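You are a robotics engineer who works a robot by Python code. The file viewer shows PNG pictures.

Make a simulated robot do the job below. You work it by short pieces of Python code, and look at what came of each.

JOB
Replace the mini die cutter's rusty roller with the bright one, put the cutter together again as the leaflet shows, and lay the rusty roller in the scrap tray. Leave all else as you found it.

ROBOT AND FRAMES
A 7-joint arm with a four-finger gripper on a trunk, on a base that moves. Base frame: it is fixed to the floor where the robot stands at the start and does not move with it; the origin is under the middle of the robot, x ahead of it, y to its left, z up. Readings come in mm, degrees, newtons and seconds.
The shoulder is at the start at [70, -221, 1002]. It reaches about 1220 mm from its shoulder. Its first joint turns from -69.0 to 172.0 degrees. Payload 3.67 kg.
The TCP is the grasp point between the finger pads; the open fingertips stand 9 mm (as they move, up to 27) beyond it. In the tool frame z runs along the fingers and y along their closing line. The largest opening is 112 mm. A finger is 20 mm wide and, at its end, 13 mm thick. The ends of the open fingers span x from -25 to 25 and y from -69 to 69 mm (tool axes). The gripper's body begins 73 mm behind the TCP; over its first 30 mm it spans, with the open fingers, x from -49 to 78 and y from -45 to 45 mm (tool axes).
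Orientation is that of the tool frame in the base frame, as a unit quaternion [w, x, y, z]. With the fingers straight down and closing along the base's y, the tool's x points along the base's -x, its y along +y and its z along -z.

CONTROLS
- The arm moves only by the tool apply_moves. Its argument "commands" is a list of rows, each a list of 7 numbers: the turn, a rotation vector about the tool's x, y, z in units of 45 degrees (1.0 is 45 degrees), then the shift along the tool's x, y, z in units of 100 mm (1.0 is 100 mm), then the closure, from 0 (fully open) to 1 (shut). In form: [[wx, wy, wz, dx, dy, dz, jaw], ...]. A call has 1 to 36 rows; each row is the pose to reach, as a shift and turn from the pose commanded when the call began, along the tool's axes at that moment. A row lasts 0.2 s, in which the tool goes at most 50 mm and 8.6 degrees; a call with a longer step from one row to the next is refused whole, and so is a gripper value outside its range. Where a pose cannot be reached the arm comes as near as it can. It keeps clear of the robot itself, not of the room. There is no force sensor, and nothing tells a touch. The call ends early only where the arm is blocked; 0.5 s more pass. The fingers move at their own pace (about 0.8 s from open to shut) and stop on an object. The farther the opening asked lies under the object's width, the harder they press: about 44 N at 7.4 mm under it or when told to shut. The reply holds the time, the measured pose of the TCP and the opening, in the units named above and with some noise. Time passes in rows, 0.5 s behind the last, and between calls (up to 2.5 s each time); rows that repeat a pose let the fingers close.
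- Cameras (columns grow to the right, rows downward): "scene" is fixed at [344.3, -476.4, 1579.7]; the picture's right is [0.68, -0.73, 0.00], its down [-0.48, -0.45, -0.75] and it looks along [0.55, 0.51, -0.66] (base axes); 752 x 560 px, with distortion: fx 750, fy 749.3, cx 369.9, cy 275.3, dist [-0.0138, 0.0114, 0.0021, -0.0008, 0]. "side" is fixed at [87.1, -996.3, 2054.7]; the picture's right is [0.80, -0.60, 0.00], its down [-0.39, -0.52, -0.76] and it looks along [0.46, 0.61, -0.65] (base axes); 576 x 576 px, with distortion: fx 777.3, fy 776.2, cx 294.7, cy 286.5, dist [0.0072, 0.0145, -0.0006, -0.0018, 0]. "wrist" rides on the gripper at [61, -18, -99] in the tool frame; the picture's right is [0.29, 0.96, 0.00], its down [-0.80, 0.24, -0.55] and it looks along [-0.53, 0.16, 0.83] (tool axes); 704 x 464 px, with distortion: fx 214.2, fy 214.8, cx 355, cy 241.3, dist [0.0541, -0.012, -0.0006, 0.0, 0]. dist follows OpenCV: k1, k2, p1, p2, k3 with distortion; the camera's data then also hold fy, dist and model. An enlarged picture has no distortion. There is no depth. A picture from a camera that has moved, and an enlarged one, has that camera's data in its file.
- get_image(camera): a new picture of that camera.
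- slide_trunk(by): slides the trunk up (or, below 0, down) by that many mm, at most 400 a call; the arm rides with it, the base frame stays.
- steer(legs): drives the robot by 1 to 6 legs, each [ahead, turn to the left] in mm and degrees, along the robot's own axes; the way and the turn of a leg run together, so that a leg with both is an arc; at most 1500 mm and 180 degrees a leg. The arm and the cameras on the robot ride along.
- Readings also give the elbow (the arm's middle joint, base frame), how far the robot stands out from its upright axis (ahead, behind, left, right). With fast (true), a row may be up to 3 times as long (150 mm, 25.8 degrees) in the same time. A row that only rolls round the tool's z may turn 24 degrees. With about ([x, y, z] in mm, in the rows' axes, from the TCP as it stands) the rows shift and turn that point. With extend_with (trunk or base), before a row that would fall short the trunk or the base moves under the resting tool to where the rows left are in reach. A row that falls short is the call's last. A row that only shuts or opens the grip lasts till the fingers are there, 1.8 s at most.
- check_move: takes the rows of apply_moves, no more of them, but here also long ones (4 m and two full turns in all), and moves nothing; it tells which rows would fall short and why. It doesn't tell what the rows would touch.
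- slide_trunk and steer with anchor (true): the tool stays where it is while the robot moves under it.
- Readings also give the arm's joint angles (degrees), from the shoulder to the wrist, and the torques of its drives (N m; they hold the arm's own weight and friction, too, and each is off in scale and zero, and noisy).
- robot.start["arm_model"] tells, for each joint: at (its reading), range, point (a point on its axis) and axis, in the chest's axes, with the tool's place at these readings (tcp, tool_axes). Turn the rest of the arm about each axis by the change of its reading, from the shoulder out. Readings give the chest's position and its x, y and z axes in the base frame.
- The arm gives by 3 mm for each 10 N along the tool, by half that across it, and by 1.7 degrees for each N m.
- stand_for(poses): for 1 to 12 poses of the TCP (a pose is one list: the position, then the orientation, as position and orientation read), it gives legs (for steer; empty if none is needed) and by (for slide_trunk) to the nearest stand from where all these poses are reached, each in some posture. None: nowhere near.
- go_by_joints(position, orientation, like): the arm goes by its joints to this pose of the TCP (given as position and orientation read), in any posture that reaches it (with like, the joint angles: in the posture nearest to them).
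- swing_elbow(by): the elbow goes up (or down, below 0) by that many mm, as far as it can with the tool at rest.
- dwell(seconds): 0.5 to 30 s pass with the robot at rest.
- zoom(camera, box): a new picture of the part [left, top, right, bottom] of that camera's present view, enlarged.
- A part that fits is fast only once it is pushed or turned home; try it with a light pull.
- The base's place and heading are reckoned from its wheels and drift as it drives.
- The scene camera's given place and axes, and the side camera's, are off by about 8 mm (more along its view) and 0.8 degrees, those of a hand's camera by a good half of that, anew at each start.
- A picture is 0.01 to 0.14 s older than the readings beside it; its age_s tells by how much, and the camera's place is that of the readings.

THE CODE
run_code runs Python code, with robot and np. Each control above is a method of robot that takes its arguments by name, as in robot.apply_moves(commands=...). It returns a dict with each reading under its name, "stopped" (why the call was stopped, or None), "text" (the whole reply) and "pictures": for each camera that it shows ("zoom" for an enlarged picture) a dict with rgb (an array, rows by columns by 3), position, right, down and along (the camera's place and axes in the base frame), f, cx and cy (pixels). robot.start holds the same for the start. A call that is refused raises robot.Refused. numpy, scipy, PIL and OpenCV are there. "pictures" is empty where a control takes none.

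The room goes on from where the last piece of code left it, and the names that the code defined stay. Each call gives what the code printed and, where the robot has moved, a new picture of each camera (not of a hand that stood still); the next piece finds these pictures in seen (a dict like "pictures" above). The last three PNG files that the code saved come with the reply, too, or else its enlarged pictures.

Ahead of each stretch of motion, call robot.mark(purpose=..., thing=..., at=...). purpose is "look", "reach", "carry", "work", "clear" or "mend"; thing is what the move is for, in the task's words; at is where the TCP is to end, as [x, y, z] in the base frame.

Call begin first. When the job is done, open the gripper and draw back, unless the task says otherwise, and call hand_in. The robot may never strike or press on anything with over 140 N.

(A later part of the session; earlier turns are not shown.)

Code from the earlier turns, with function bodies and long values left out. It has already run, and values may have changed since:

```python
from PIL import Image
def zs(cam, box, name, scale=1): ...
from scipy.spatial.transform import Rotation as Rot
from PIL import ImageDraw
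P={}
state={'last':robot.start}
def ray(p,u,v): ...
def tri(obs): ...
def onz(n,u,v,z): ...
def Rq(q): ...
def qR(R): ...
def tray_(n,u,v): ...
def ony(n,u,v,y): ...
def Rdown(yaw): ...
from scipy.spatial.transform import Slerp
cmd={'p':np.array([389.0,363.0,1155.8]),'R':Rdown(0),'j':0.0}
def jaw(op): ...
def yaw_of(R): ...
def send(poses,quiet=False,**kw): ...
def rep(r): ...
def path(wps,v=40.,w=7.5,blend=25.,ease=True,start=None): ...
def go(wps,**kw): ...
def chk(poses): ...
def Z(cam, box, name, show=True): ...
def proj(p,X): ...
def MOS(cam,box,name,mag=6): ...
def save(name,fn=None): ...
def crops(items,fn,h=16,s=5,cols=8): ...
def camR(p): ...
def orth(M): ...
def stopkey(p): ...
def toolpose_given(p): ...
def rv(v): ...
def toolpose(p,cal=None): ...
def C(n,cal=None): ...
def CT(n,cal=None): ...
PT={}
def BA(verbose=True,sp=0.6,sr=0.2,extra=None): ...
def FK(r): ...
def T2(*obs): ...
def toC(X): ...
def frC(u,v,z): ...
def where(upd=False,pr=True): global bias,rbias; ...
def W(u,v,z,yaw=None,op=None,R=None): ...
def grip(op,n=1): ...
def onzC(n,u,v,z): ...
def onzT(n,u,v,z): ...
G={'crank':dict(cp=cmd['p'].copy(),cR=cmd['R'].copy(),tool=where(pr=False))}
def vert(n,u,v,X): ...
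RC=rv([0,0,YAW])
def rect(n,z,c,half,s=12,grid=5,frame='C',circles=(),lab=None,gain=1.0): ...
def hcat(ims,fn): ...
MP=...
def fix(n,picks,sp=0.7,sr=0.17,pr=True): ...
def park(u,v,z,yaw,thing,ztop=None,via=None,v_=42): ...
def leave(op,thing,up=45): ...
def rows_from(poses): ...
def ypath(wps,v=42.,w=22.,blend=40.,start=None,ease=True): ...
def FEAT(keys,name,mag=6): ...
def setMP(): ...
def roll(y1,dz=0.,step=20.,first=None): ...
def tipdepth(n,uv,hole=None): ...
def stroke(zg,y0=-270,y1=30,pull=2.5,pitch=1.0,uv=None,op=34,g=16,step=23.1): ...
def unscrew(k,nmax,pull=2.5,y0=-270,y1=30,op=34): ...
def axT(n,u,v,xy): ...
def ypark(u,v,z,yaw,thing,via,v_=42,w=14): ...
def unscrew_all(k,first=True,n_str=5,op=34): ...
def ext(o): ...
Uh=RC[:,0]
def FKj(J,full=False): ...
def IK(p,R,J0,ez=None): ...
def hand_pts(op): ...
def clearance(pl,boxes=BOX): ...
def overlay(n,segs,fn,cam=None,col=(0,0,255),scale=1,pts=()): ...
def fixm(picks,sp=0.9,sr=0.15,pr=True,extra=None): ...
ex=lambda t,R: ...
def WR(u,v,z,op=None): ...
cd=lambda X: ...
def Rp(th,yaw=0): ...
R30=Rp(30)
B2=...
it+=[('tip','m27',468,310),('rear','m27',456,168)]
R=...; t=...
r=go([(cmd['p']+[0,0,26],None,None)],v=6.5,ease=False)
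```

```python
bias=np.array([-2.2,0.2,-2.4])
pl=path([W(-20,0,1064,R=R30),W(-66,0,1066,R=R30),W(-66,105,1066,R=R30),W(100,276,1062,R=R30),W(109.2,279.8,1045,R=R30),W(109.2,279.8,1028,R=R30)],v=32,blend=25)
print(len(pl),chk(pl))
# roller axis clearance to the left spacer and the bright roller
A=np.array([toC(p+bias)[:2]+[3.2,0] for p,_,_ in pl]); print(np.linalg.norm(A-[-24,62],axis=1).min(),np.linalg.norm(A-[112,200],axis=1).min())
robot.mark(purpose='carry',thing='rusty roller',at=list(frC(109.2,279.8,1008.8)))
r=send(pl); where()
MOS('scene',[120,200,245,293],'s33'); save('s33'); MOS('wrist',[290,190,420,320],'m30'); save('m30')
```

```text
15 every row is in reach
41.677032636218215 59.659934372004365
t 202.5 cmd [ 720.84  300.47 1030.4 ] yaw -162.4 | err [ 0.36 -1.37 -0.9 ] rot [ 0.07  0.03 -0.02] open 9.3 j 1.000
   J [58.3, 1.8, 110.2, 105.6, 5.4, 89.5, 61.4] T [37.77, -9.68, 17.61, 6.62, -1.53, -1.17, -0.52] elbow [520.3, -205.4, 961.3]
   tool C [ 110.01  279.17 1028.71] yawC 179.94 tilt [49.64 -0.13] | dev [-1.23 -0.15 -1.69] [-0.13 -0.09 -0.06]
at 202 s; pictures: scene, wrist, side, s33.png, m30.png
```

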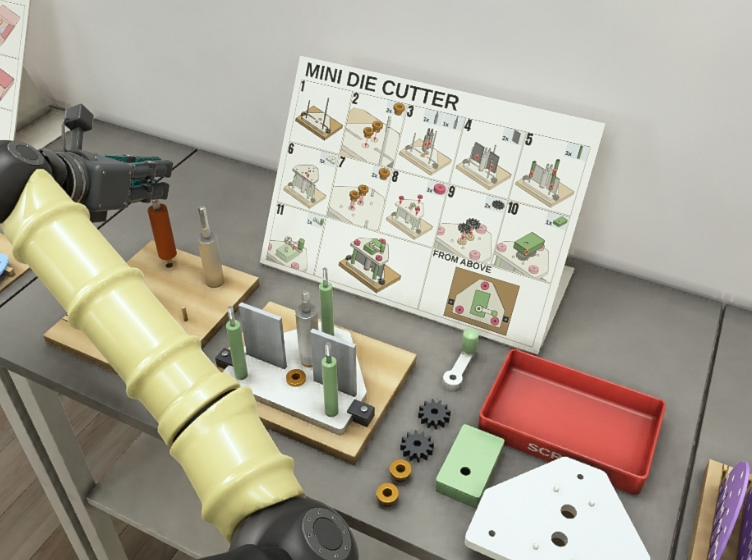

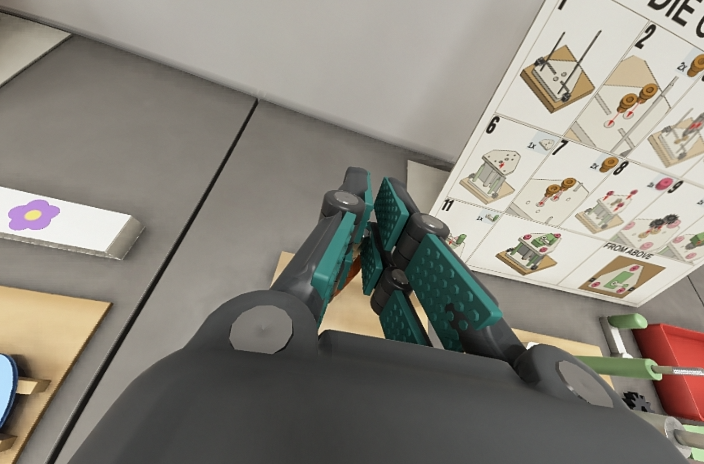

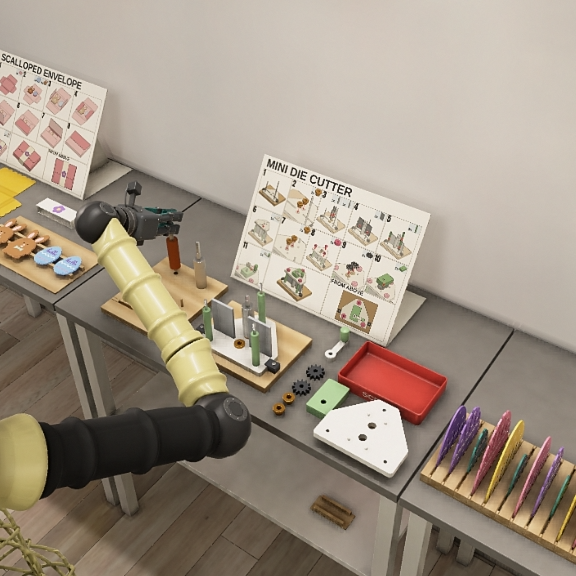

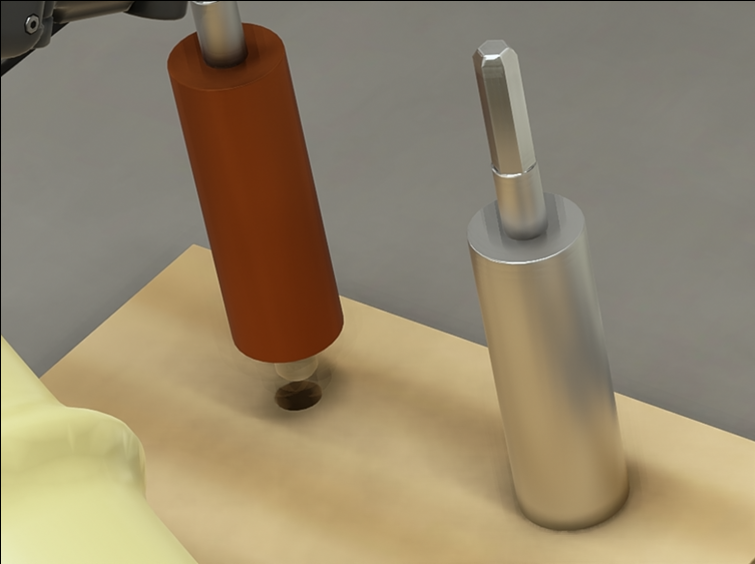

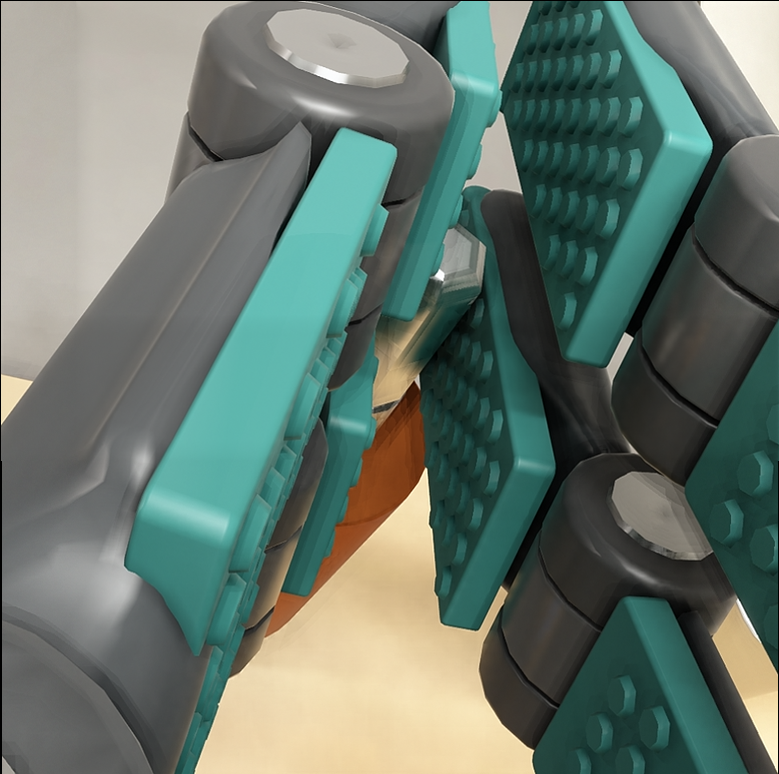

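```python
def circ(c,r,n=48,R=np.eye(3)): 
    a=np.linspace(0,2*np.pi,n+1); return np.array(c)+np.stack([r*np.cos(a),r*np.sin(a),0*a],1)@R.T
def ovcrop(n,segs,box,s=3,cam=None,col=(0,255,255),gain=1.0):
    c=cam or C(n); rgb=P[n]['rgb']
    if gain!=1: rgb=(255*(rgb/255.)**(1/gain)).astype(np.uint8)
    im=Image.fromarray(rgb).crop(box); im=im.resize((im.width*s,im.height*s),Image.BICUBIC); dr=ImageDraw.Draw(im)
    for s_ in segs:
        uv=(proj(c,np.array(s_))-box[:2]+0.5)*s-0.5; dr.line([tuple(x) for x in uv],fill=col)
    return im
hc=toC(PT['hole'])
segs=[circ(frC(hc[0],hc[1],894.6),13),circ(frC(hc[0],hc[1],894.6+79.6),13),circ(frC(hc[0],hc[1],875.45),5.4),circ(frC(hc[0],hc[1],894.6-13),4.0)]
hcat([ovcrop('s33',segs,(215,280,365,430),4),ovcrop('s33',segs,(150,0,300,150),4)],'a.png')
MP['rBL']=PT['rBL'].copy(); MP['lBL']=PT['lBL'].copy()
it=FEAT(['rBL','nutB','rear','lBL'],'f5'); print(it); crops(it,'b.png',h=40,s=3,cols=4)
```

```text
out nutB
out rear
[('rBL', 'f5_rBL', np.float64(347.0), np.float64(230.0)), ('lBL', 'f5_lBL', np.float64(355.0), np.float64(230.0))]
at 202 s; pictures: a.png, b.png
```

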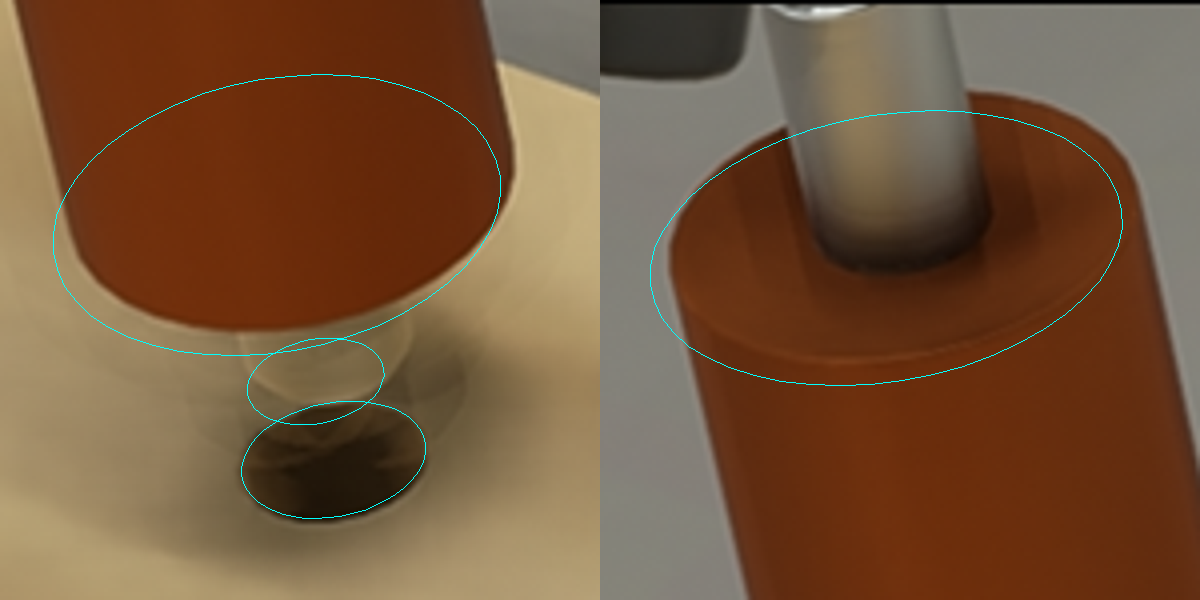

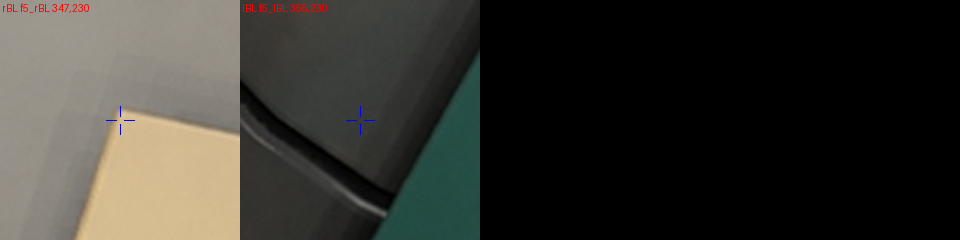

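```python
# roller point in the tool frame, as gripped
tg,Rg=toolpose(P['m27']); sh_T=Rg.T@(frC(0,0,893.6)-tg)
X0=frC(hc[0],hc[1],894.6); uv=proj(C('s33'),X0)[0]+[4.2,-5.7]-np.array([0.2,0.3])
ex=lambda t,R:(proj(C('s33'),R@sh_T+t)[0]-uv)/0.8
t,R=fixm([('rBL','f5_rBL',346.7,226.5,2)],extra=ex)
sh=toC(R@sh_T+t); print('shoulder',sh,'hole',hc)
f_,Rf=FK(state['last']); print('fk',toC(f_),'read',toC(state['last']['position']))
```

```text
fix corr [-0.36 -0.31  0.8  -0.05  0.04  0.04] res [ 0.1  1.  -0.   0.4] 
   tool C [ 109.58  278.99 1029.52] rot dev C [-0.19  0.01 -0.03] dev [-1.6  -0.46 -0.88]
shoulder [113.06 278.8  896.25] hole [112.43 279.84 875.47]
fk [ 110.18  279.15 1027.75] read [ 111.17  277.53 1029.5 ]
at 202 s; pictures: none, as the robot has not moved
```

```python
p1=cmd['p']+RC@np.array([-0.9,0.95,-3.0])
pl=[(p1,cmd['R'],cmd['j'])]+path([(p1+[0,0,-17.6],None,None)],v=4.5,ease=False,start=(p1,cmd['R'],cmd['j']))
r=send(pl); where()
MOS('scene',[120,200,245,293],'s34')
segs=[circ(frC(hc[0],hc[1],875.45),13),circ(frC(hc[0],hc[1],875.45+79.6),13)]
ovcrop('s34',segs,(100,0,700,564),2).save('a.png')
```

```text
t 204.4 cmd [ 719.69  301.1  1009.8 ] yaw -162.4 | err [ 0.61  0.3  -1.1 ] rot [-0.18 -0.27 -0.19] open 9.3 j 1.000
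   J [57.4, 2.1, 108.8, 105.2, 4.0, 88.5, 62.3] T [37.0, -10.97, 17.44, 8.3, -1.3, -1.54, -0.32] elbow [517.0, -206.2, 950.2]
   tool C [ 109.47  281.34 1008.91] yawC 179.87 tilt [49.7 -0.3] | dev [-1.26  1.12 -0.89] [-0.32 -0.27 -0.12]
at 204 s; pictures: scene, wrist, side, a.png
```

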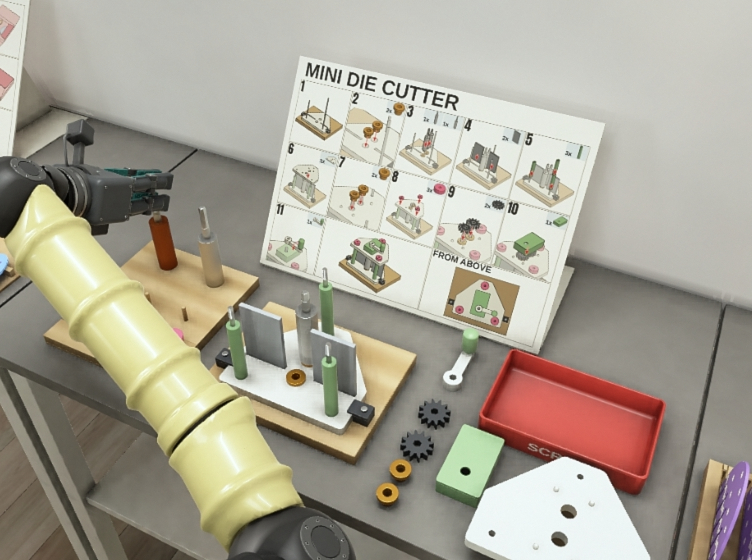

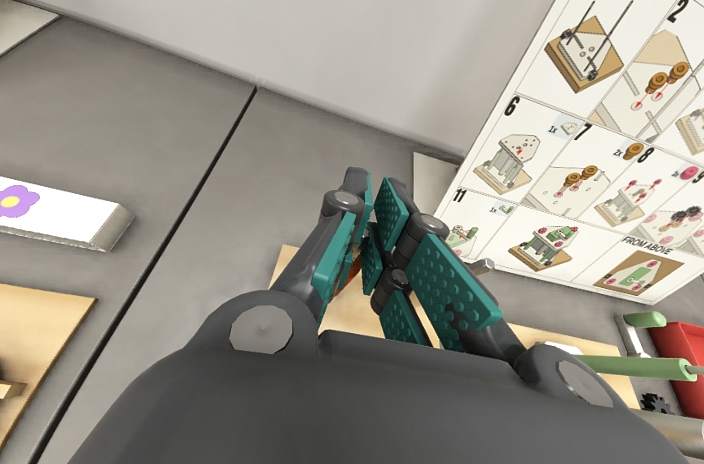

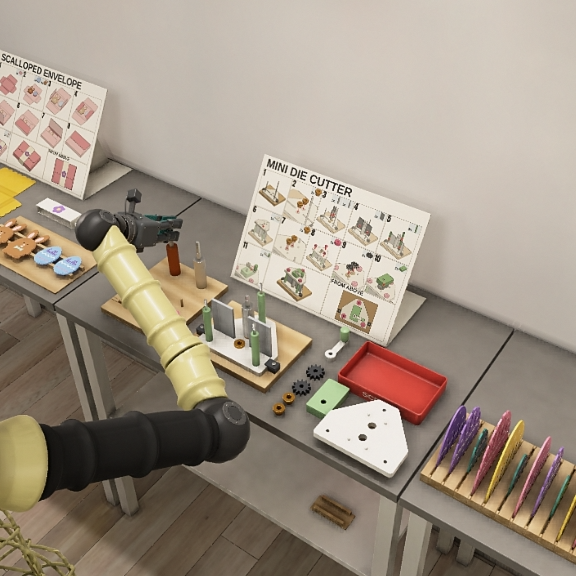

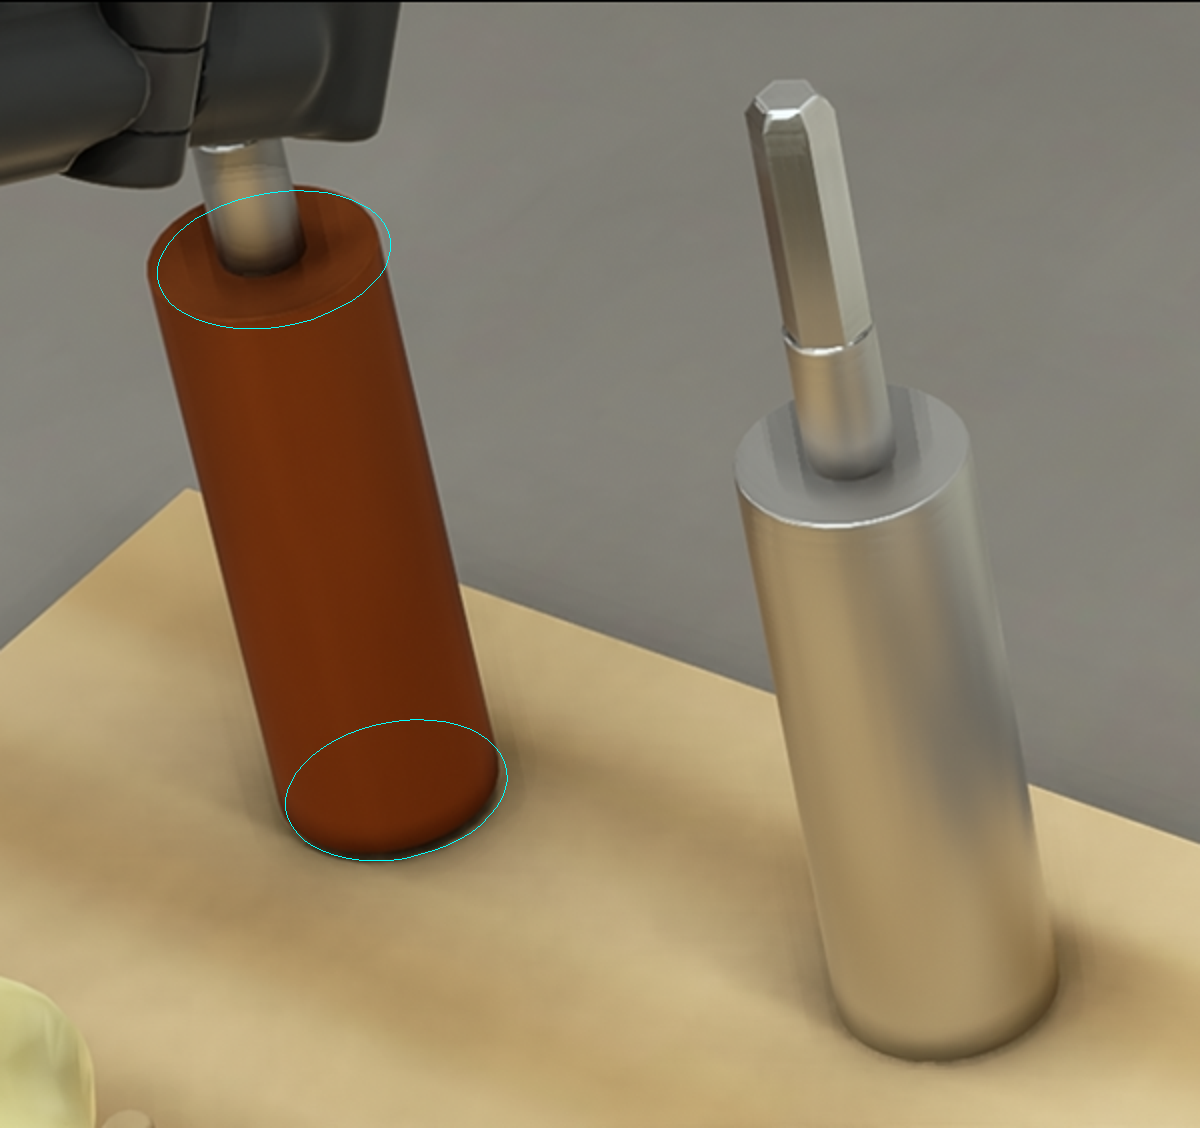

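```python
robot.mark(purpose='clear',thing='rusty roller',at=list(frC(75,280,1030)))
pl=grip(24)
bias=np.array([-1.5,0.0,-1.3])
pl+=path([W(78,280,1030,R=R30),W(72,240,1036,R=R30),W(76,199.9,1028,R=R30)],v=24,blend=12,start=pl[-1])
pl+=path([W(109.0,199.9,1008.3,R=R30)],v=13,start=pl[-1],ease=False)
B3=dict(old=((107,275,950),(118,285,1005)),new=((107,195,950),(118,205,1005)))
print(len(pl),chk(pl),clearance(pl[2:-2],B3))
robot.mark(purpose='reach',thing='bright roller',at=list(frC(109,199.9,1008.3)))
r=send(pl); where()
MOS('wrist',[290,190,420,320],'m31'); save('m31'); MOS('scene',[120,190,245,293],'s35'); save('s35')
```

```text
10 every row is in reach {'old': (11.4, 0), 'new': (7.5, 5)}
t 208.1 cmd [ 744.1   224.45 1009.6 ] yaw -162.4 | err [-0.3  -0.05 -0.9 ] rot [ 0.21  0.15 -0.05] open 24.3 j 0.786
   J [56.6, 10.3, 111.6, 110.0, 7.2, 85.5, 60.4] T [36.21, -5.89, 15.46, 5.78, -0.9, -1.01, -0.56] elbow [511.1, -282.1, 947.9]
   tool C [ 109.27  200.24 1008.72] yawC 179.89 tilt [49.58 -0.04] | dev [-1.34  0.41 -0.88] [ 0.08  0.1  -0.11]
at 208 s; pictures: scene, wrist, side, m31.png, s35.png
```

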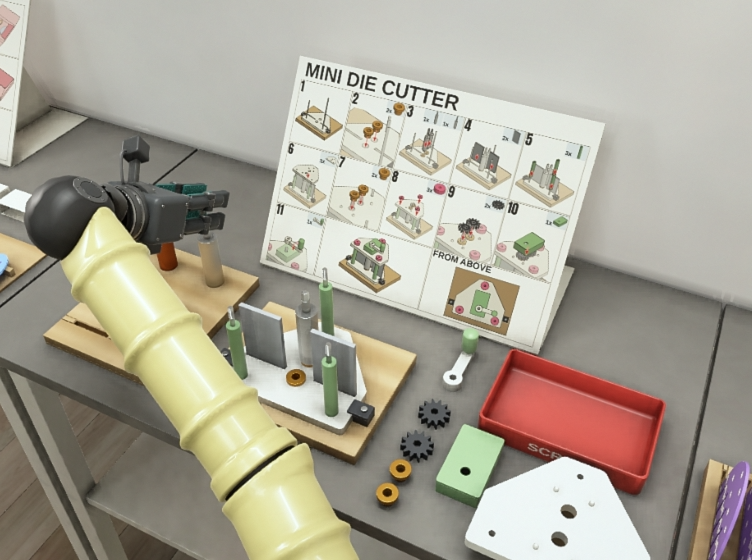

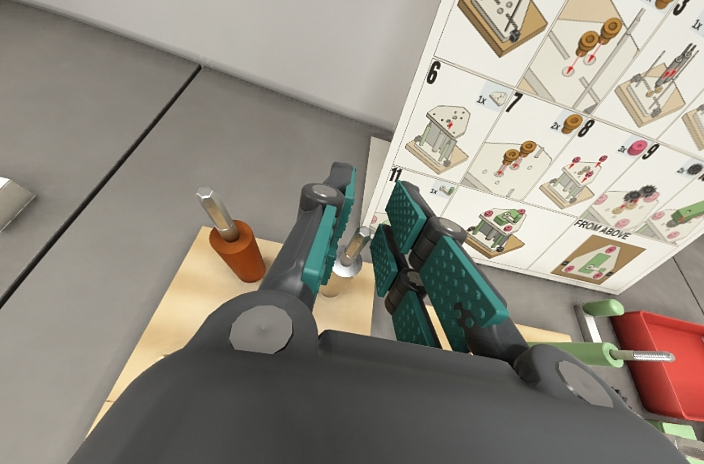

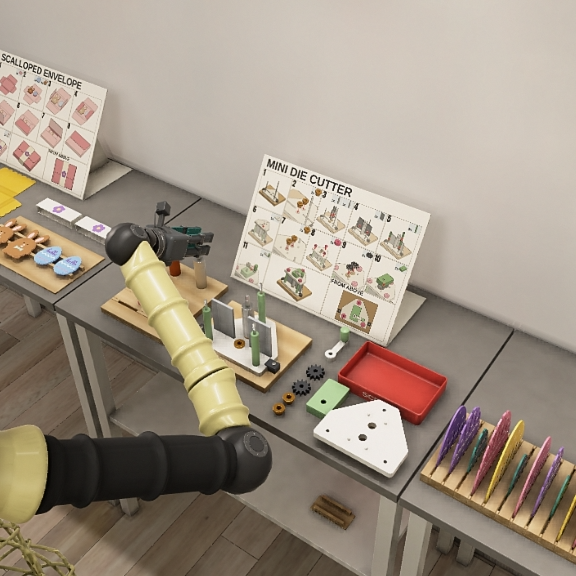

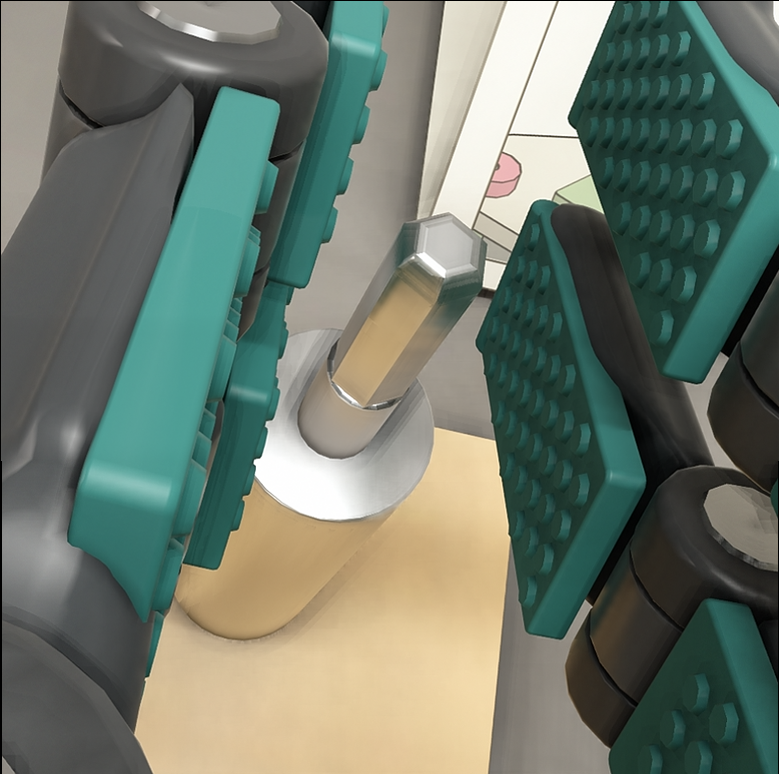

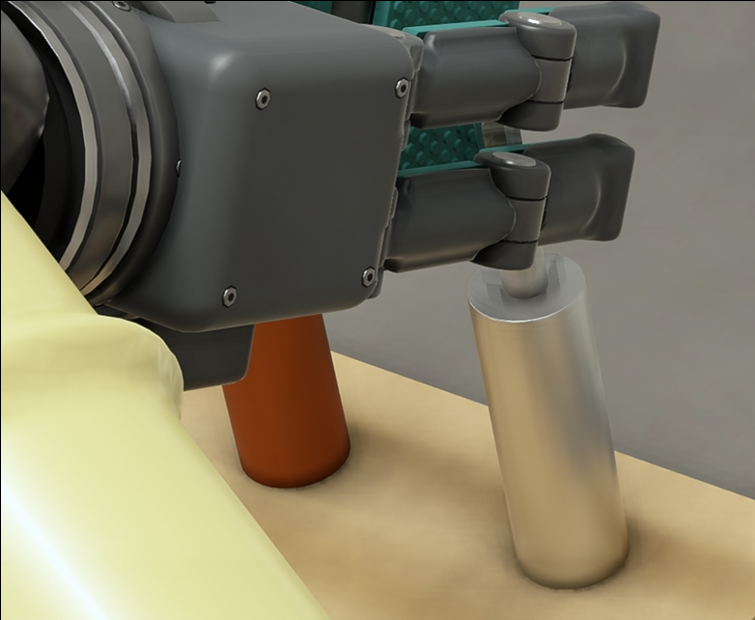

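```python
t,R=fixm([('rtip','m31',446,245)])
tipT=R.T@(MP['rtip']-t); print('tip in tool',tipT); assert abs(tipT[1])<1.2
shN_T=R.T@(np.array([*MP['rtip'][:2],875.4])-t); print(shN_T,sh_T)
r=send(grip(0)); assert 5<r['opening']<10.5
G['new']=dict(cp=cmd['p'].copy(),cR=cmd['R'].copy())
robot.mark(purpose='work',thing='bright roller',at=list(cmd['p']+[0,0,26]))
r=go([(cmd['p']+[0,0,24],None,None)],v=6,ease=False); where()
MOS('wrist',[290,190,420,320],'m32'); MOS('scene',[150,190,275,293],'s36'); save('s36')
Image.fromarray(np.hstack([P['m29']['rgb'],P['m32']['rgb']])).save('a.png')
```

```text
fix corr [-0.78 -0.59 -0.44 -0.    0.   -0.  ] res [0.  0.1] 
   tool C [ 108.35  199.91 1008.28] rot dev C [ 0.11  0.07 -0.11] dev [-2.13 -0.18 -1.32]
tip in tool [-1.19  0.    5.16]
[-113.05    0.25   69.94] [-113.66   -0.27   69.67]
t 208.9 cmd [ 744.1   224.45 1009.6 ] yaw -162.4 | err [-0.4   0.05 -1.1 ] rot [ 0.19  0.31 -0.06] open 9.3 j 1.000
   J [56.6, 10.2, 111.6, 110.0, 7.2, 85.5, 60.4] T [36.27, -5.49, 15.92, 6.22, -1.06, -1.06, -0.53] elbow [511.1, -282.1, 947.9]
t 210.3 cmd [ 744.1   224.45 1033.6 ] yaw -162.4 | err [ 0.1  -0.05 -2.4 ] rot [ 0.07  0.19 -0.28] open 9.3 j 1.000
   J [57.8, 9.7, 113.0, 110.6, 8.7, 87.2, 59.5] T [38.64, -5.85, 17.67, 6.74, -1.5, -1.27, -0.55] elbow [516.8, -276.3, 956.4]
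   tool C [ 110.39  199.6  1032.6 ] yawC 179.92 tilt [49.57 -0.01] | dev [-0.08  0.13 -1.  ] [ 0.08  0.12 -0.08]
at 210 s; pictures: scene, wrist, side, s36.png, a.png
```

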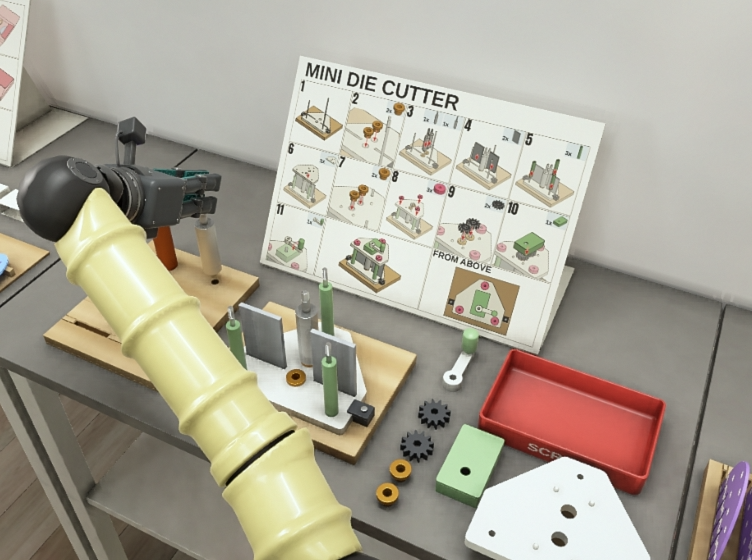

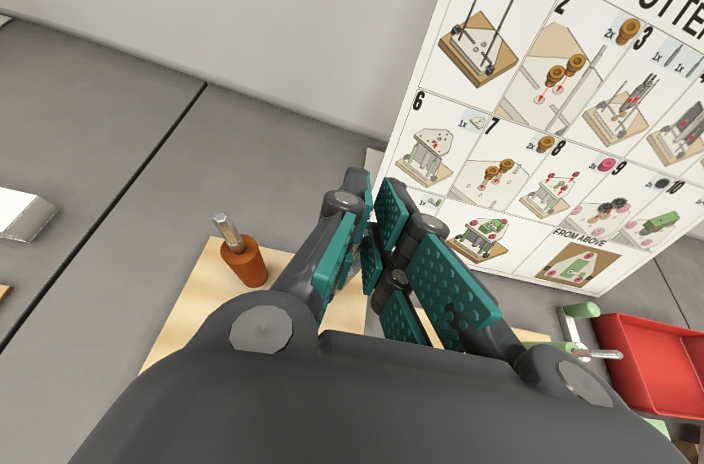

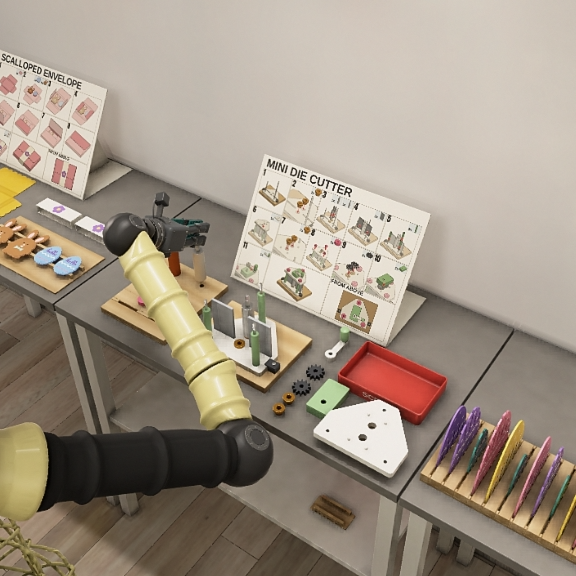

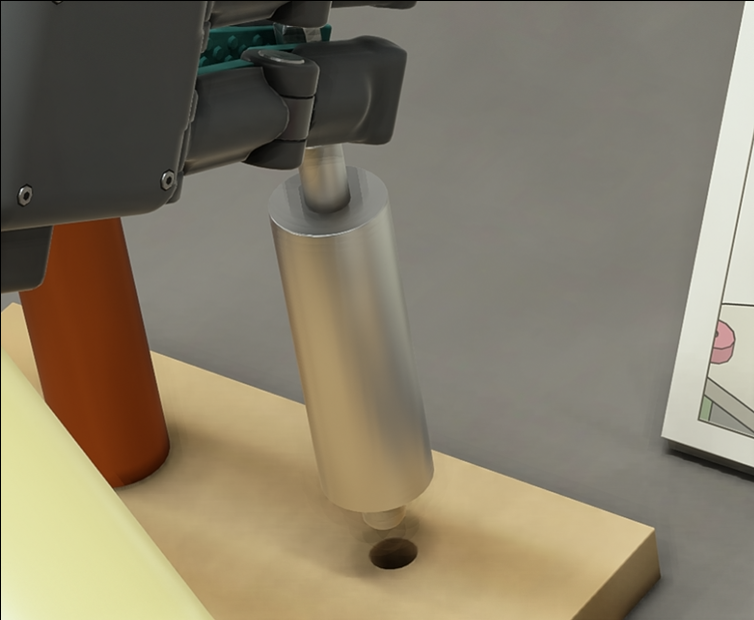

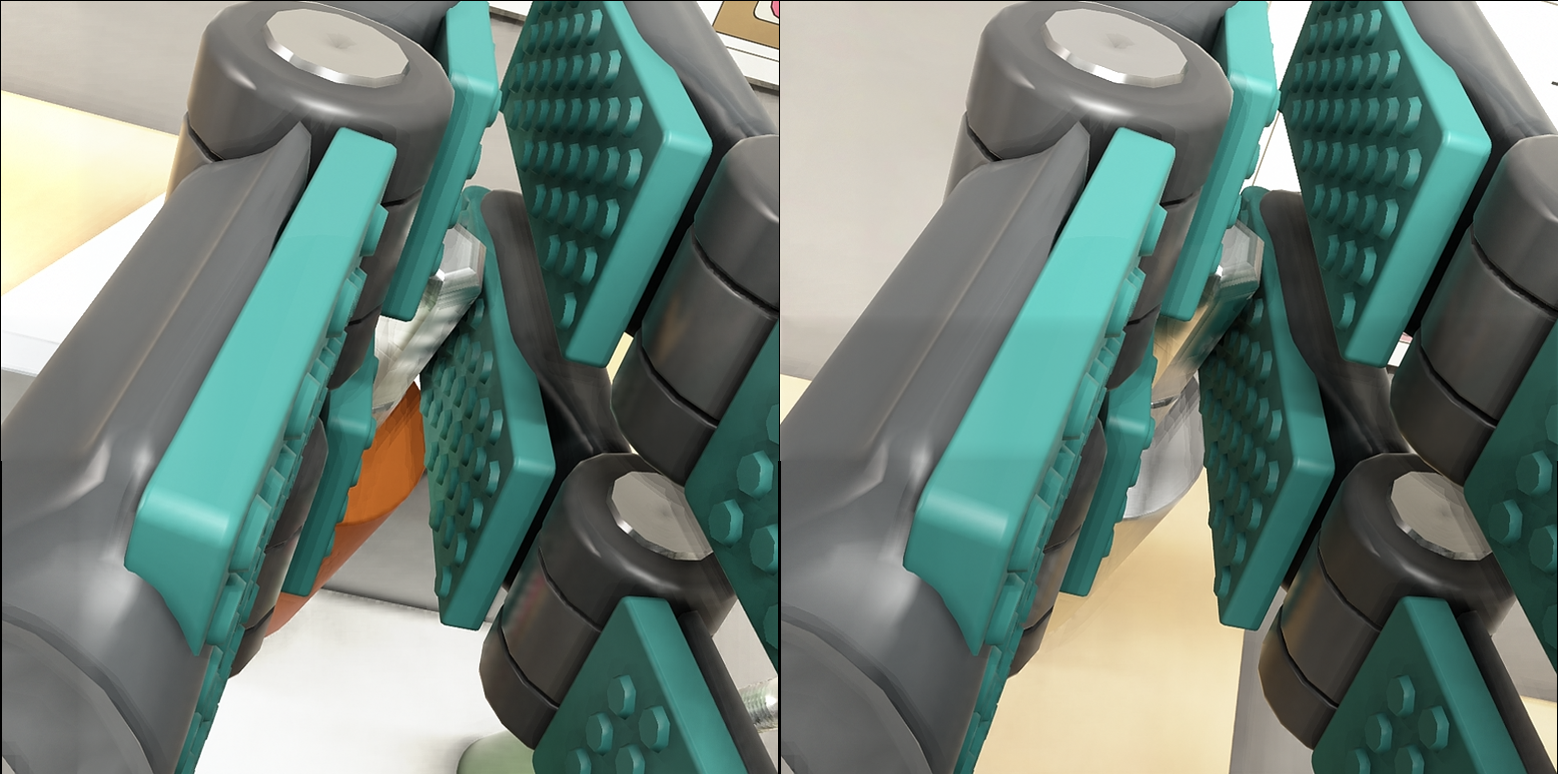

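```python
bias=np.array([-2.3,-0.2,-2.0])
pl=path([W(100,196,1060,R=R30),W(-66,108,1062,R=R30),W(-66,0,1060,R=R30),W(-14,0,1052,R=R30)],v=32,blend=22)
pl+=path([W(-3.7,0,1050,R=R30),W(-3.7,0,1044.5,R=R30)],v=6,blend=2,start=pl[-1],ease=False)
print(len(pl),chk(pl))
A=np.array([toC(p+bias)[:2]+[3.7,0] for p,_,_ in pl]); print(np.linalg.norm(A-[-24,62],axis=1).min(),np.linalg.norm(A-[34,0],axis=1).min())
robot.mark(purpose='carry',thing='bright roller',at=list(frC(-3.7,0,1026.6)))
r=send(pl); where()
MOS('scene',[255,320,345,410],'s37')
segs=[circ(frC(0,0,911.6),13),circ(frC(0,0,911.6+79.6),13),circ(frC(0,0,893.6),5.15),circ(frC(0,0,893.6),11.8)]
ovcrop('s37',segs,(220,0,480,460),3).save('a.png')
it=FEAT(['nutL','hole','rBL','bFL'],'f6'); print(it); crops(it,'b.png',h=45,s=3,cols=4)
```

```text
16 every row is in reach
38.743965882142334 33.999999999999986
t 214.7 cmd [ 697.92    0.03 1046.5 ] yaw -162.4 | err [-1.42 -0.43  0.2 ] rot [-0.02  0.02 -0.08] open 9.3 j 1.000
   J [52.2, 34.5, 121.8, 131.8, 17.8, 84.5, 56.5] T [32.62, 5.38, 16.84, 4.23, -1.42, -1.38, -0.49] elbow [433.2, -487.1, 963.2]
   tool C [  -3.63    0.86 1045.23] yawC 179.91 tilt [49.65 -0.16] | dev [-2.49  0.64 -1.27] [-0.14 -0.11 -0.09]
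[('nutL', 'f6_nutL', np.float64(346.0), np.float64(229.0)), ('hole', 'f6_hole', np.float64(350.0), np.float64(232.0)), ('rBL', 'f6_rBL', np.float64(356.0), np.float64(232.0)), ('bFL', 'f6_bFL', np.float64(347.0), np.float64(230.0))]
at 215 s; pictures: scene, wrist, side, a.png, b.png
```

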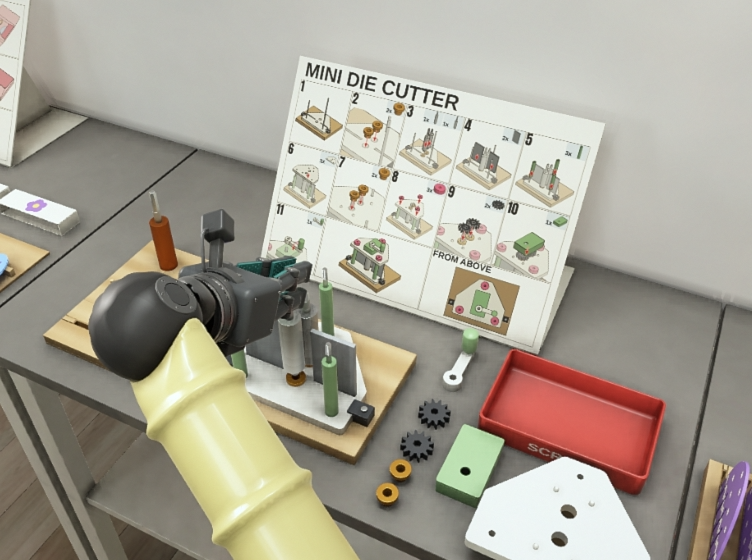

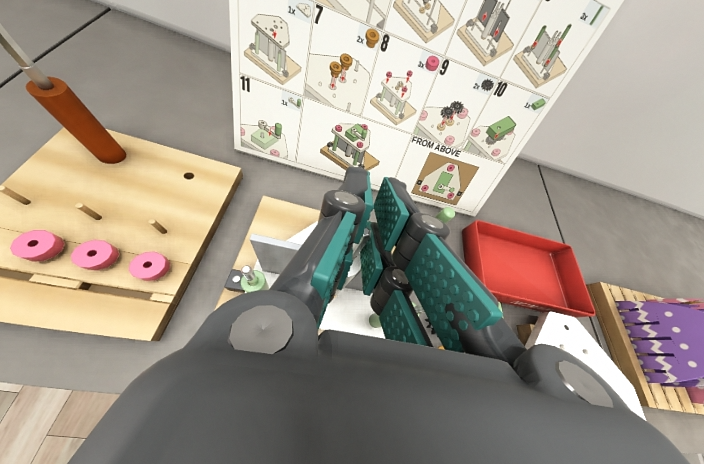

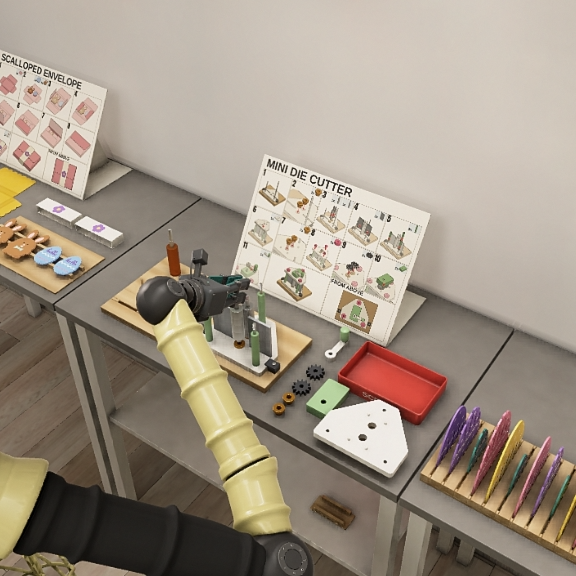

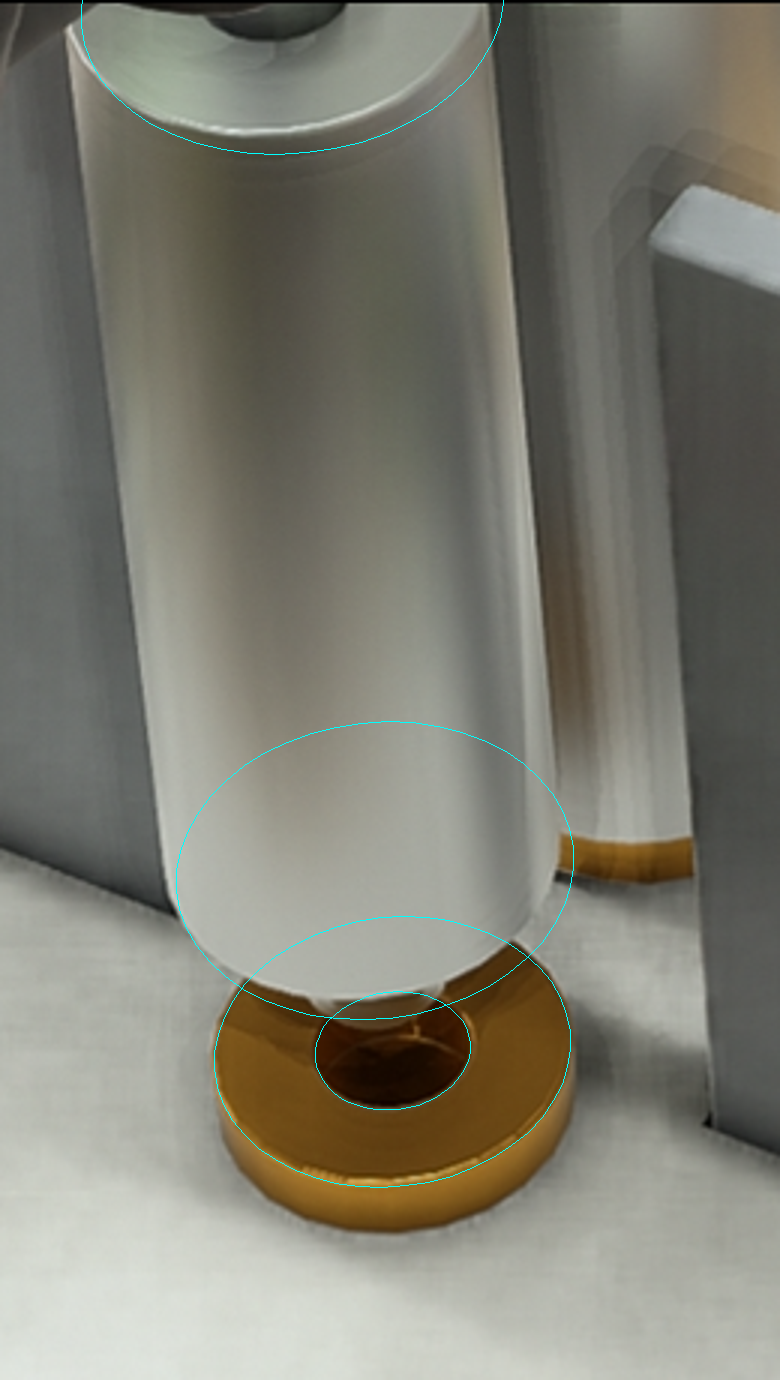

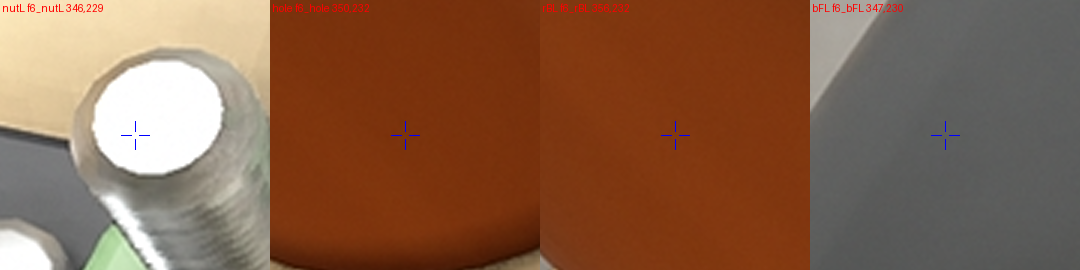

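```python
MP['rBR']=PT['rBR'].copy(); MP['peg3']=PT['peg3'].copy(); MP['rFR']=PT['rFR'].copy()
it=FEAT(['rBR','peg3','clL','bBL'],'f6'); print(it); crops(it,'b.png',h=45,s=3,cols=4)
uv=proj(C('s37'),frC(0,0,911.6))[0]+[-4.3,-6.7]-np.array([0.3,-0.7])
ex=lambda t,R:(proj(C('s37'),R@shN_T+t)[0]-uv)/1.0
t,R=fixm([('nutL','f6_nutL',353.7,223.3,1.5)],extra=ex)
print('shoulder',toC(R@shN_T+t))
```

```text
[('rBR', 'f6_rBR', np.float64(347.0), np.float64(230.0)), ('peg3', 'f6_peg3', np.float64(347.0), np.float64(232.0)), ('clL', 'f6_clL', np.float64(346.0), np.float64(229.0)), ('bBL', 'f6_bBL', np.float64(347.0), np.float64(231.0))]
fix corr [-0.93  0.    0.77  0.08  0.    0.07] res [0.3 0.4 0.4 0.6] 
   tool C [  -4.51    1.14 1046.  ] rot dev C [-0.09 -0.08 -0.02] dev [-3.42  0.64 -0.5 ]
shoulder [ -0.28   0.67 913.14]
at 215 s; pictures: b.png
```

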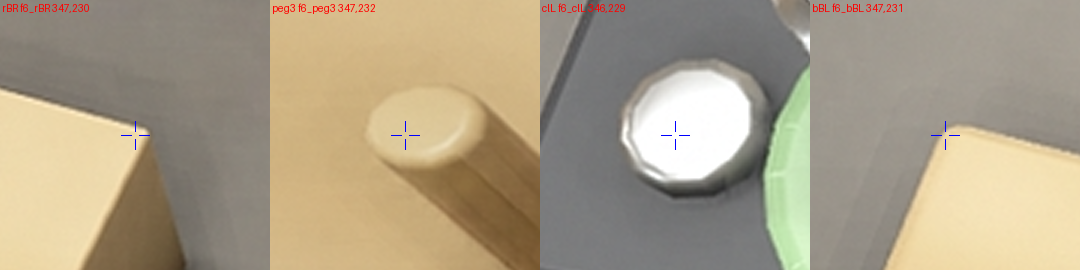

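```python
t,R=fixm([('nutL','f6_nutL',353.7,223.3,1.5),('rBR','f6_rBR',351.7,228.3,2),('peg3','f6_peg3',354,229,2),('clL','f6_clL',352,225.3,2),('bBL','f6_bBL',348.7,227,2.5)],extra=ex)
sh=toC(R@shN_T+t); print('shoulder',sh)
p1=cmd['p']+RC@np.array([-sh[0]*0.8,-sh[1]*0.8,-3.0])
dz=-(sh[2]-893.6-3.0)-0.4
pl=[(p1,cmd['R'],cmd['j'])]+path([(p1+[0,0,dz],None,None)],v=3.5,ease=False,start=(p1,cmd['R'],cmd['j']))
r=send(pl); where()
MOS('scene',[255,320,345,410],'s38')
segs=[circ(frC(0,0,893.6),13),circ(frC(0,0,893.6+79.6),13)]
hcat([ovcrop('s38',segs,(220,0,480,460),2),ovcrop('s31',segs,(220,0,480,460),2)],'a.png')
```

```text
fix corr [-0.91  0.1   0.78 -0.03  0.04  0.03] res [ 0.3  0.5 -0.2  0.3  0.4  0.1 -0.5 -0.2  0.8  0.8  0.7  1.2] 
   tool C [  -4.46    1.23 1046.01] rot dev C [-0.19 -0.01 -0.06] dev [-3.4   0.74 -0.49]
shoulder [ -0.4    0.54 913.14]
t 216.2 cmd [ 698.36   -0.29 1026.56] yaw -162.4 | err [-1.86 -1.01 -0.96] rot [ 0.07  0.03 -0.02] open 9.3 j 1.000
   J [50.8, 35.3, 120.8, 131.3, 16.2, 82.5, 57.0] T [30.28, 7.54, 15.76, 3.83, -1.35, -1.16, -0.53] elbow [423.2, -498.6, 955.6]
   tool C [  -3.38   -0.92 1026.87] yawC -179.95 tilt [49.69  0.01] | dev [-2.16 -0.66  0.31] [-0.01 -0.15  0.05]
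at 216 s; pictures: scene, wrist, side, a.png
```

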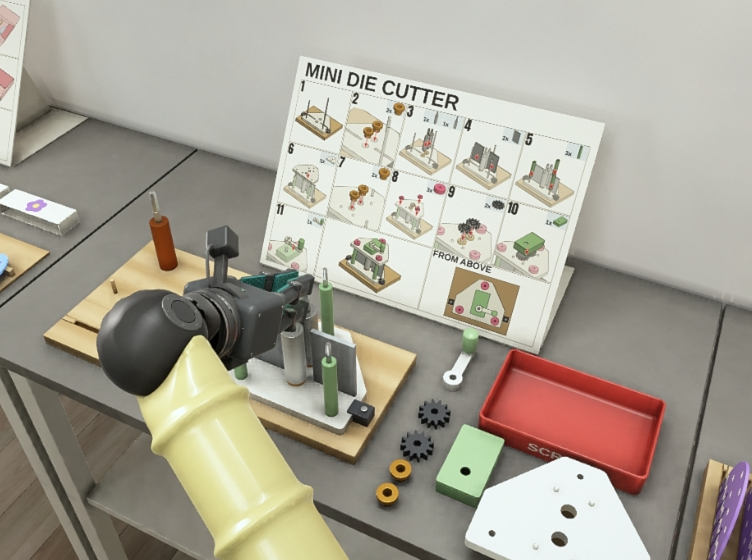

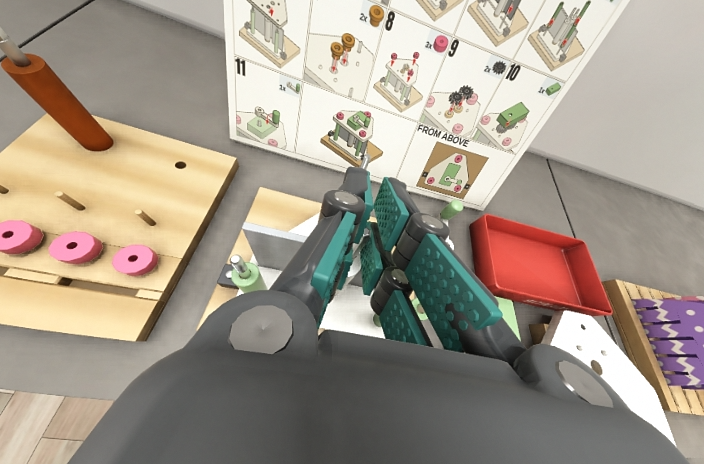

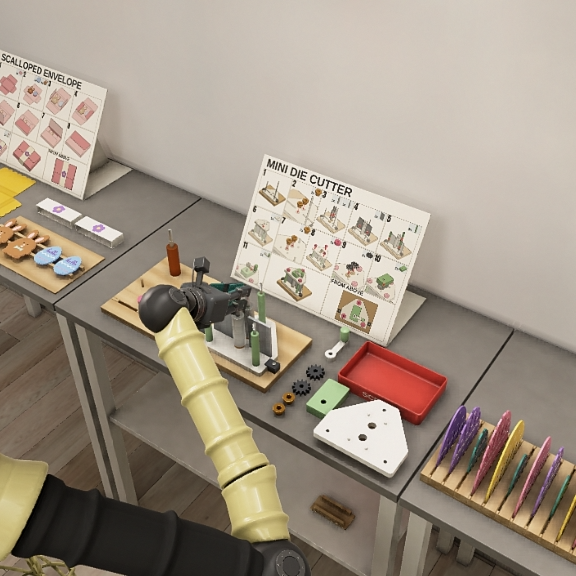

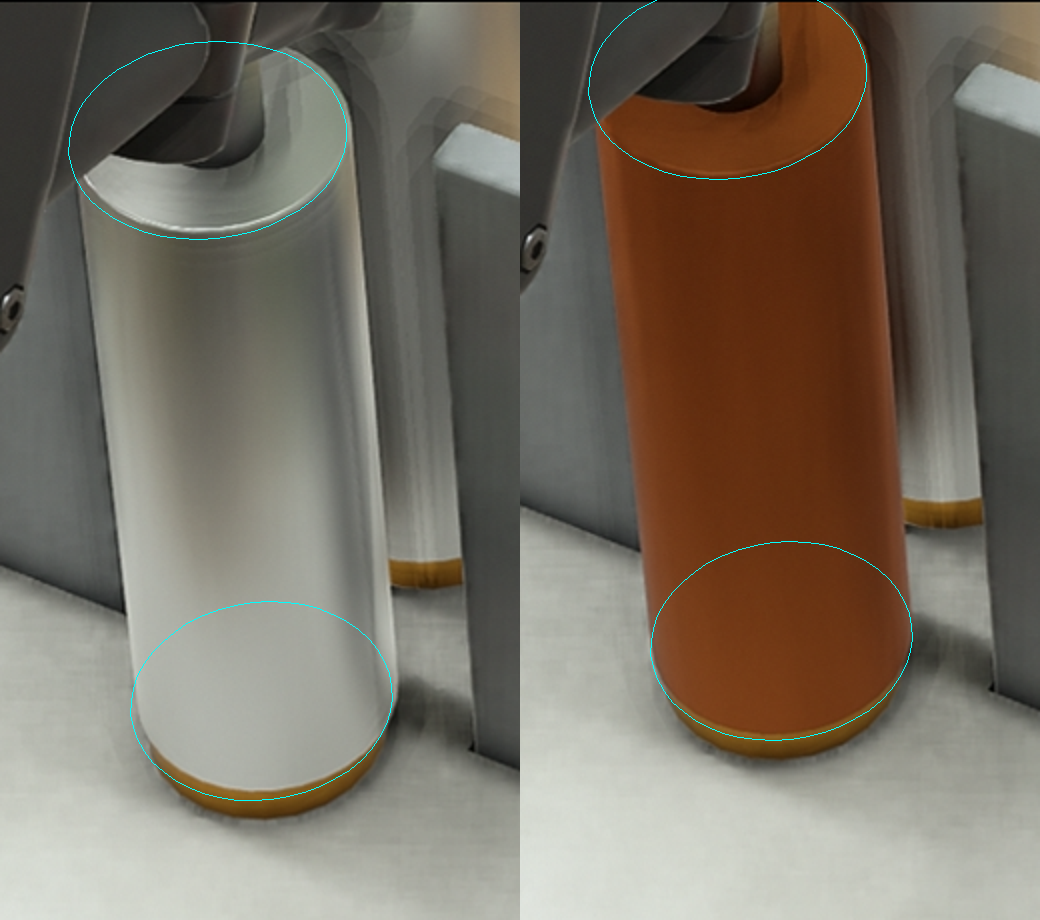

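```python
robot.mark(purpose='clear',thing='bright roller',at=list(frC(-62,0,1050)))
pk,pR=G['plate']['park']
pl=grip(24); pl+=path([W(-32,0,1039,R=R30)],v=11,start=pl[-1],ease=False)
r=send(pl,quiet=True)
sl=Slerp([0,1],Rot.from_matrix([pR,R30]))
pl=path([W(-64,0,1050,R=R30),W(-112,-180,1020,R=sl(0.55).as_matrix(),op=21),(pk-Uh*48+[0,0,45],sl(0.03).as_matrix(),jaw(18.5)),(pk-Uh*46+[0,0,0.3],pR,None)],v=36,w=8,blend=30)
pl+=path([(pk-Uh*36+[0,0,0.3],pR,None)],v=10,start=pl[-1],ease=False)
print(len(pl),chk(pl),clearance(pl,B2))
robot.mark(purpose='reach',thing='top plate',at=[float(x) for x in pk+bias])
r=send(pl); where()
MOS('wrist',[220,20,500,330],'m33',mag=4); save('m33'); MOS('scene',[205,255,370,440],'s39'); save('s39')
```

```text
16 every row is in reach {'table': (5.6, 15), 'plate': (10.8, 15), 'spR': (28.0, 1), 'spL': (30.5, 0), 'guides': (59.2, 0), 'rear': (61.6, 0)}
t 221.3 cmd [ 672.85 -387.65  889.6 ] yaw -180.0 | err [-2.05 -3.05 -1.9 ] rot [-0.14  0.02 -0.17] open 18.1 j 0.835
   J [32.5, 80.7, 108.5, 120.1, -70.6, 38.5, 48.7] T [14.79, 32.54, 14.98, 3.79, -0.35, 1.02, -0.53] elbow [142.6, -727.5, 1128.3]
   tool C [-145.88 -363.77  888.55] yawC 125.29 tilt [57.3  -0.18] | dev [-2.75 -2.25 -1.05] [-0.2  -0.04 -0.22]
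at 221 s; pictures: scene, wrist, side, m33.png, s39.png
```

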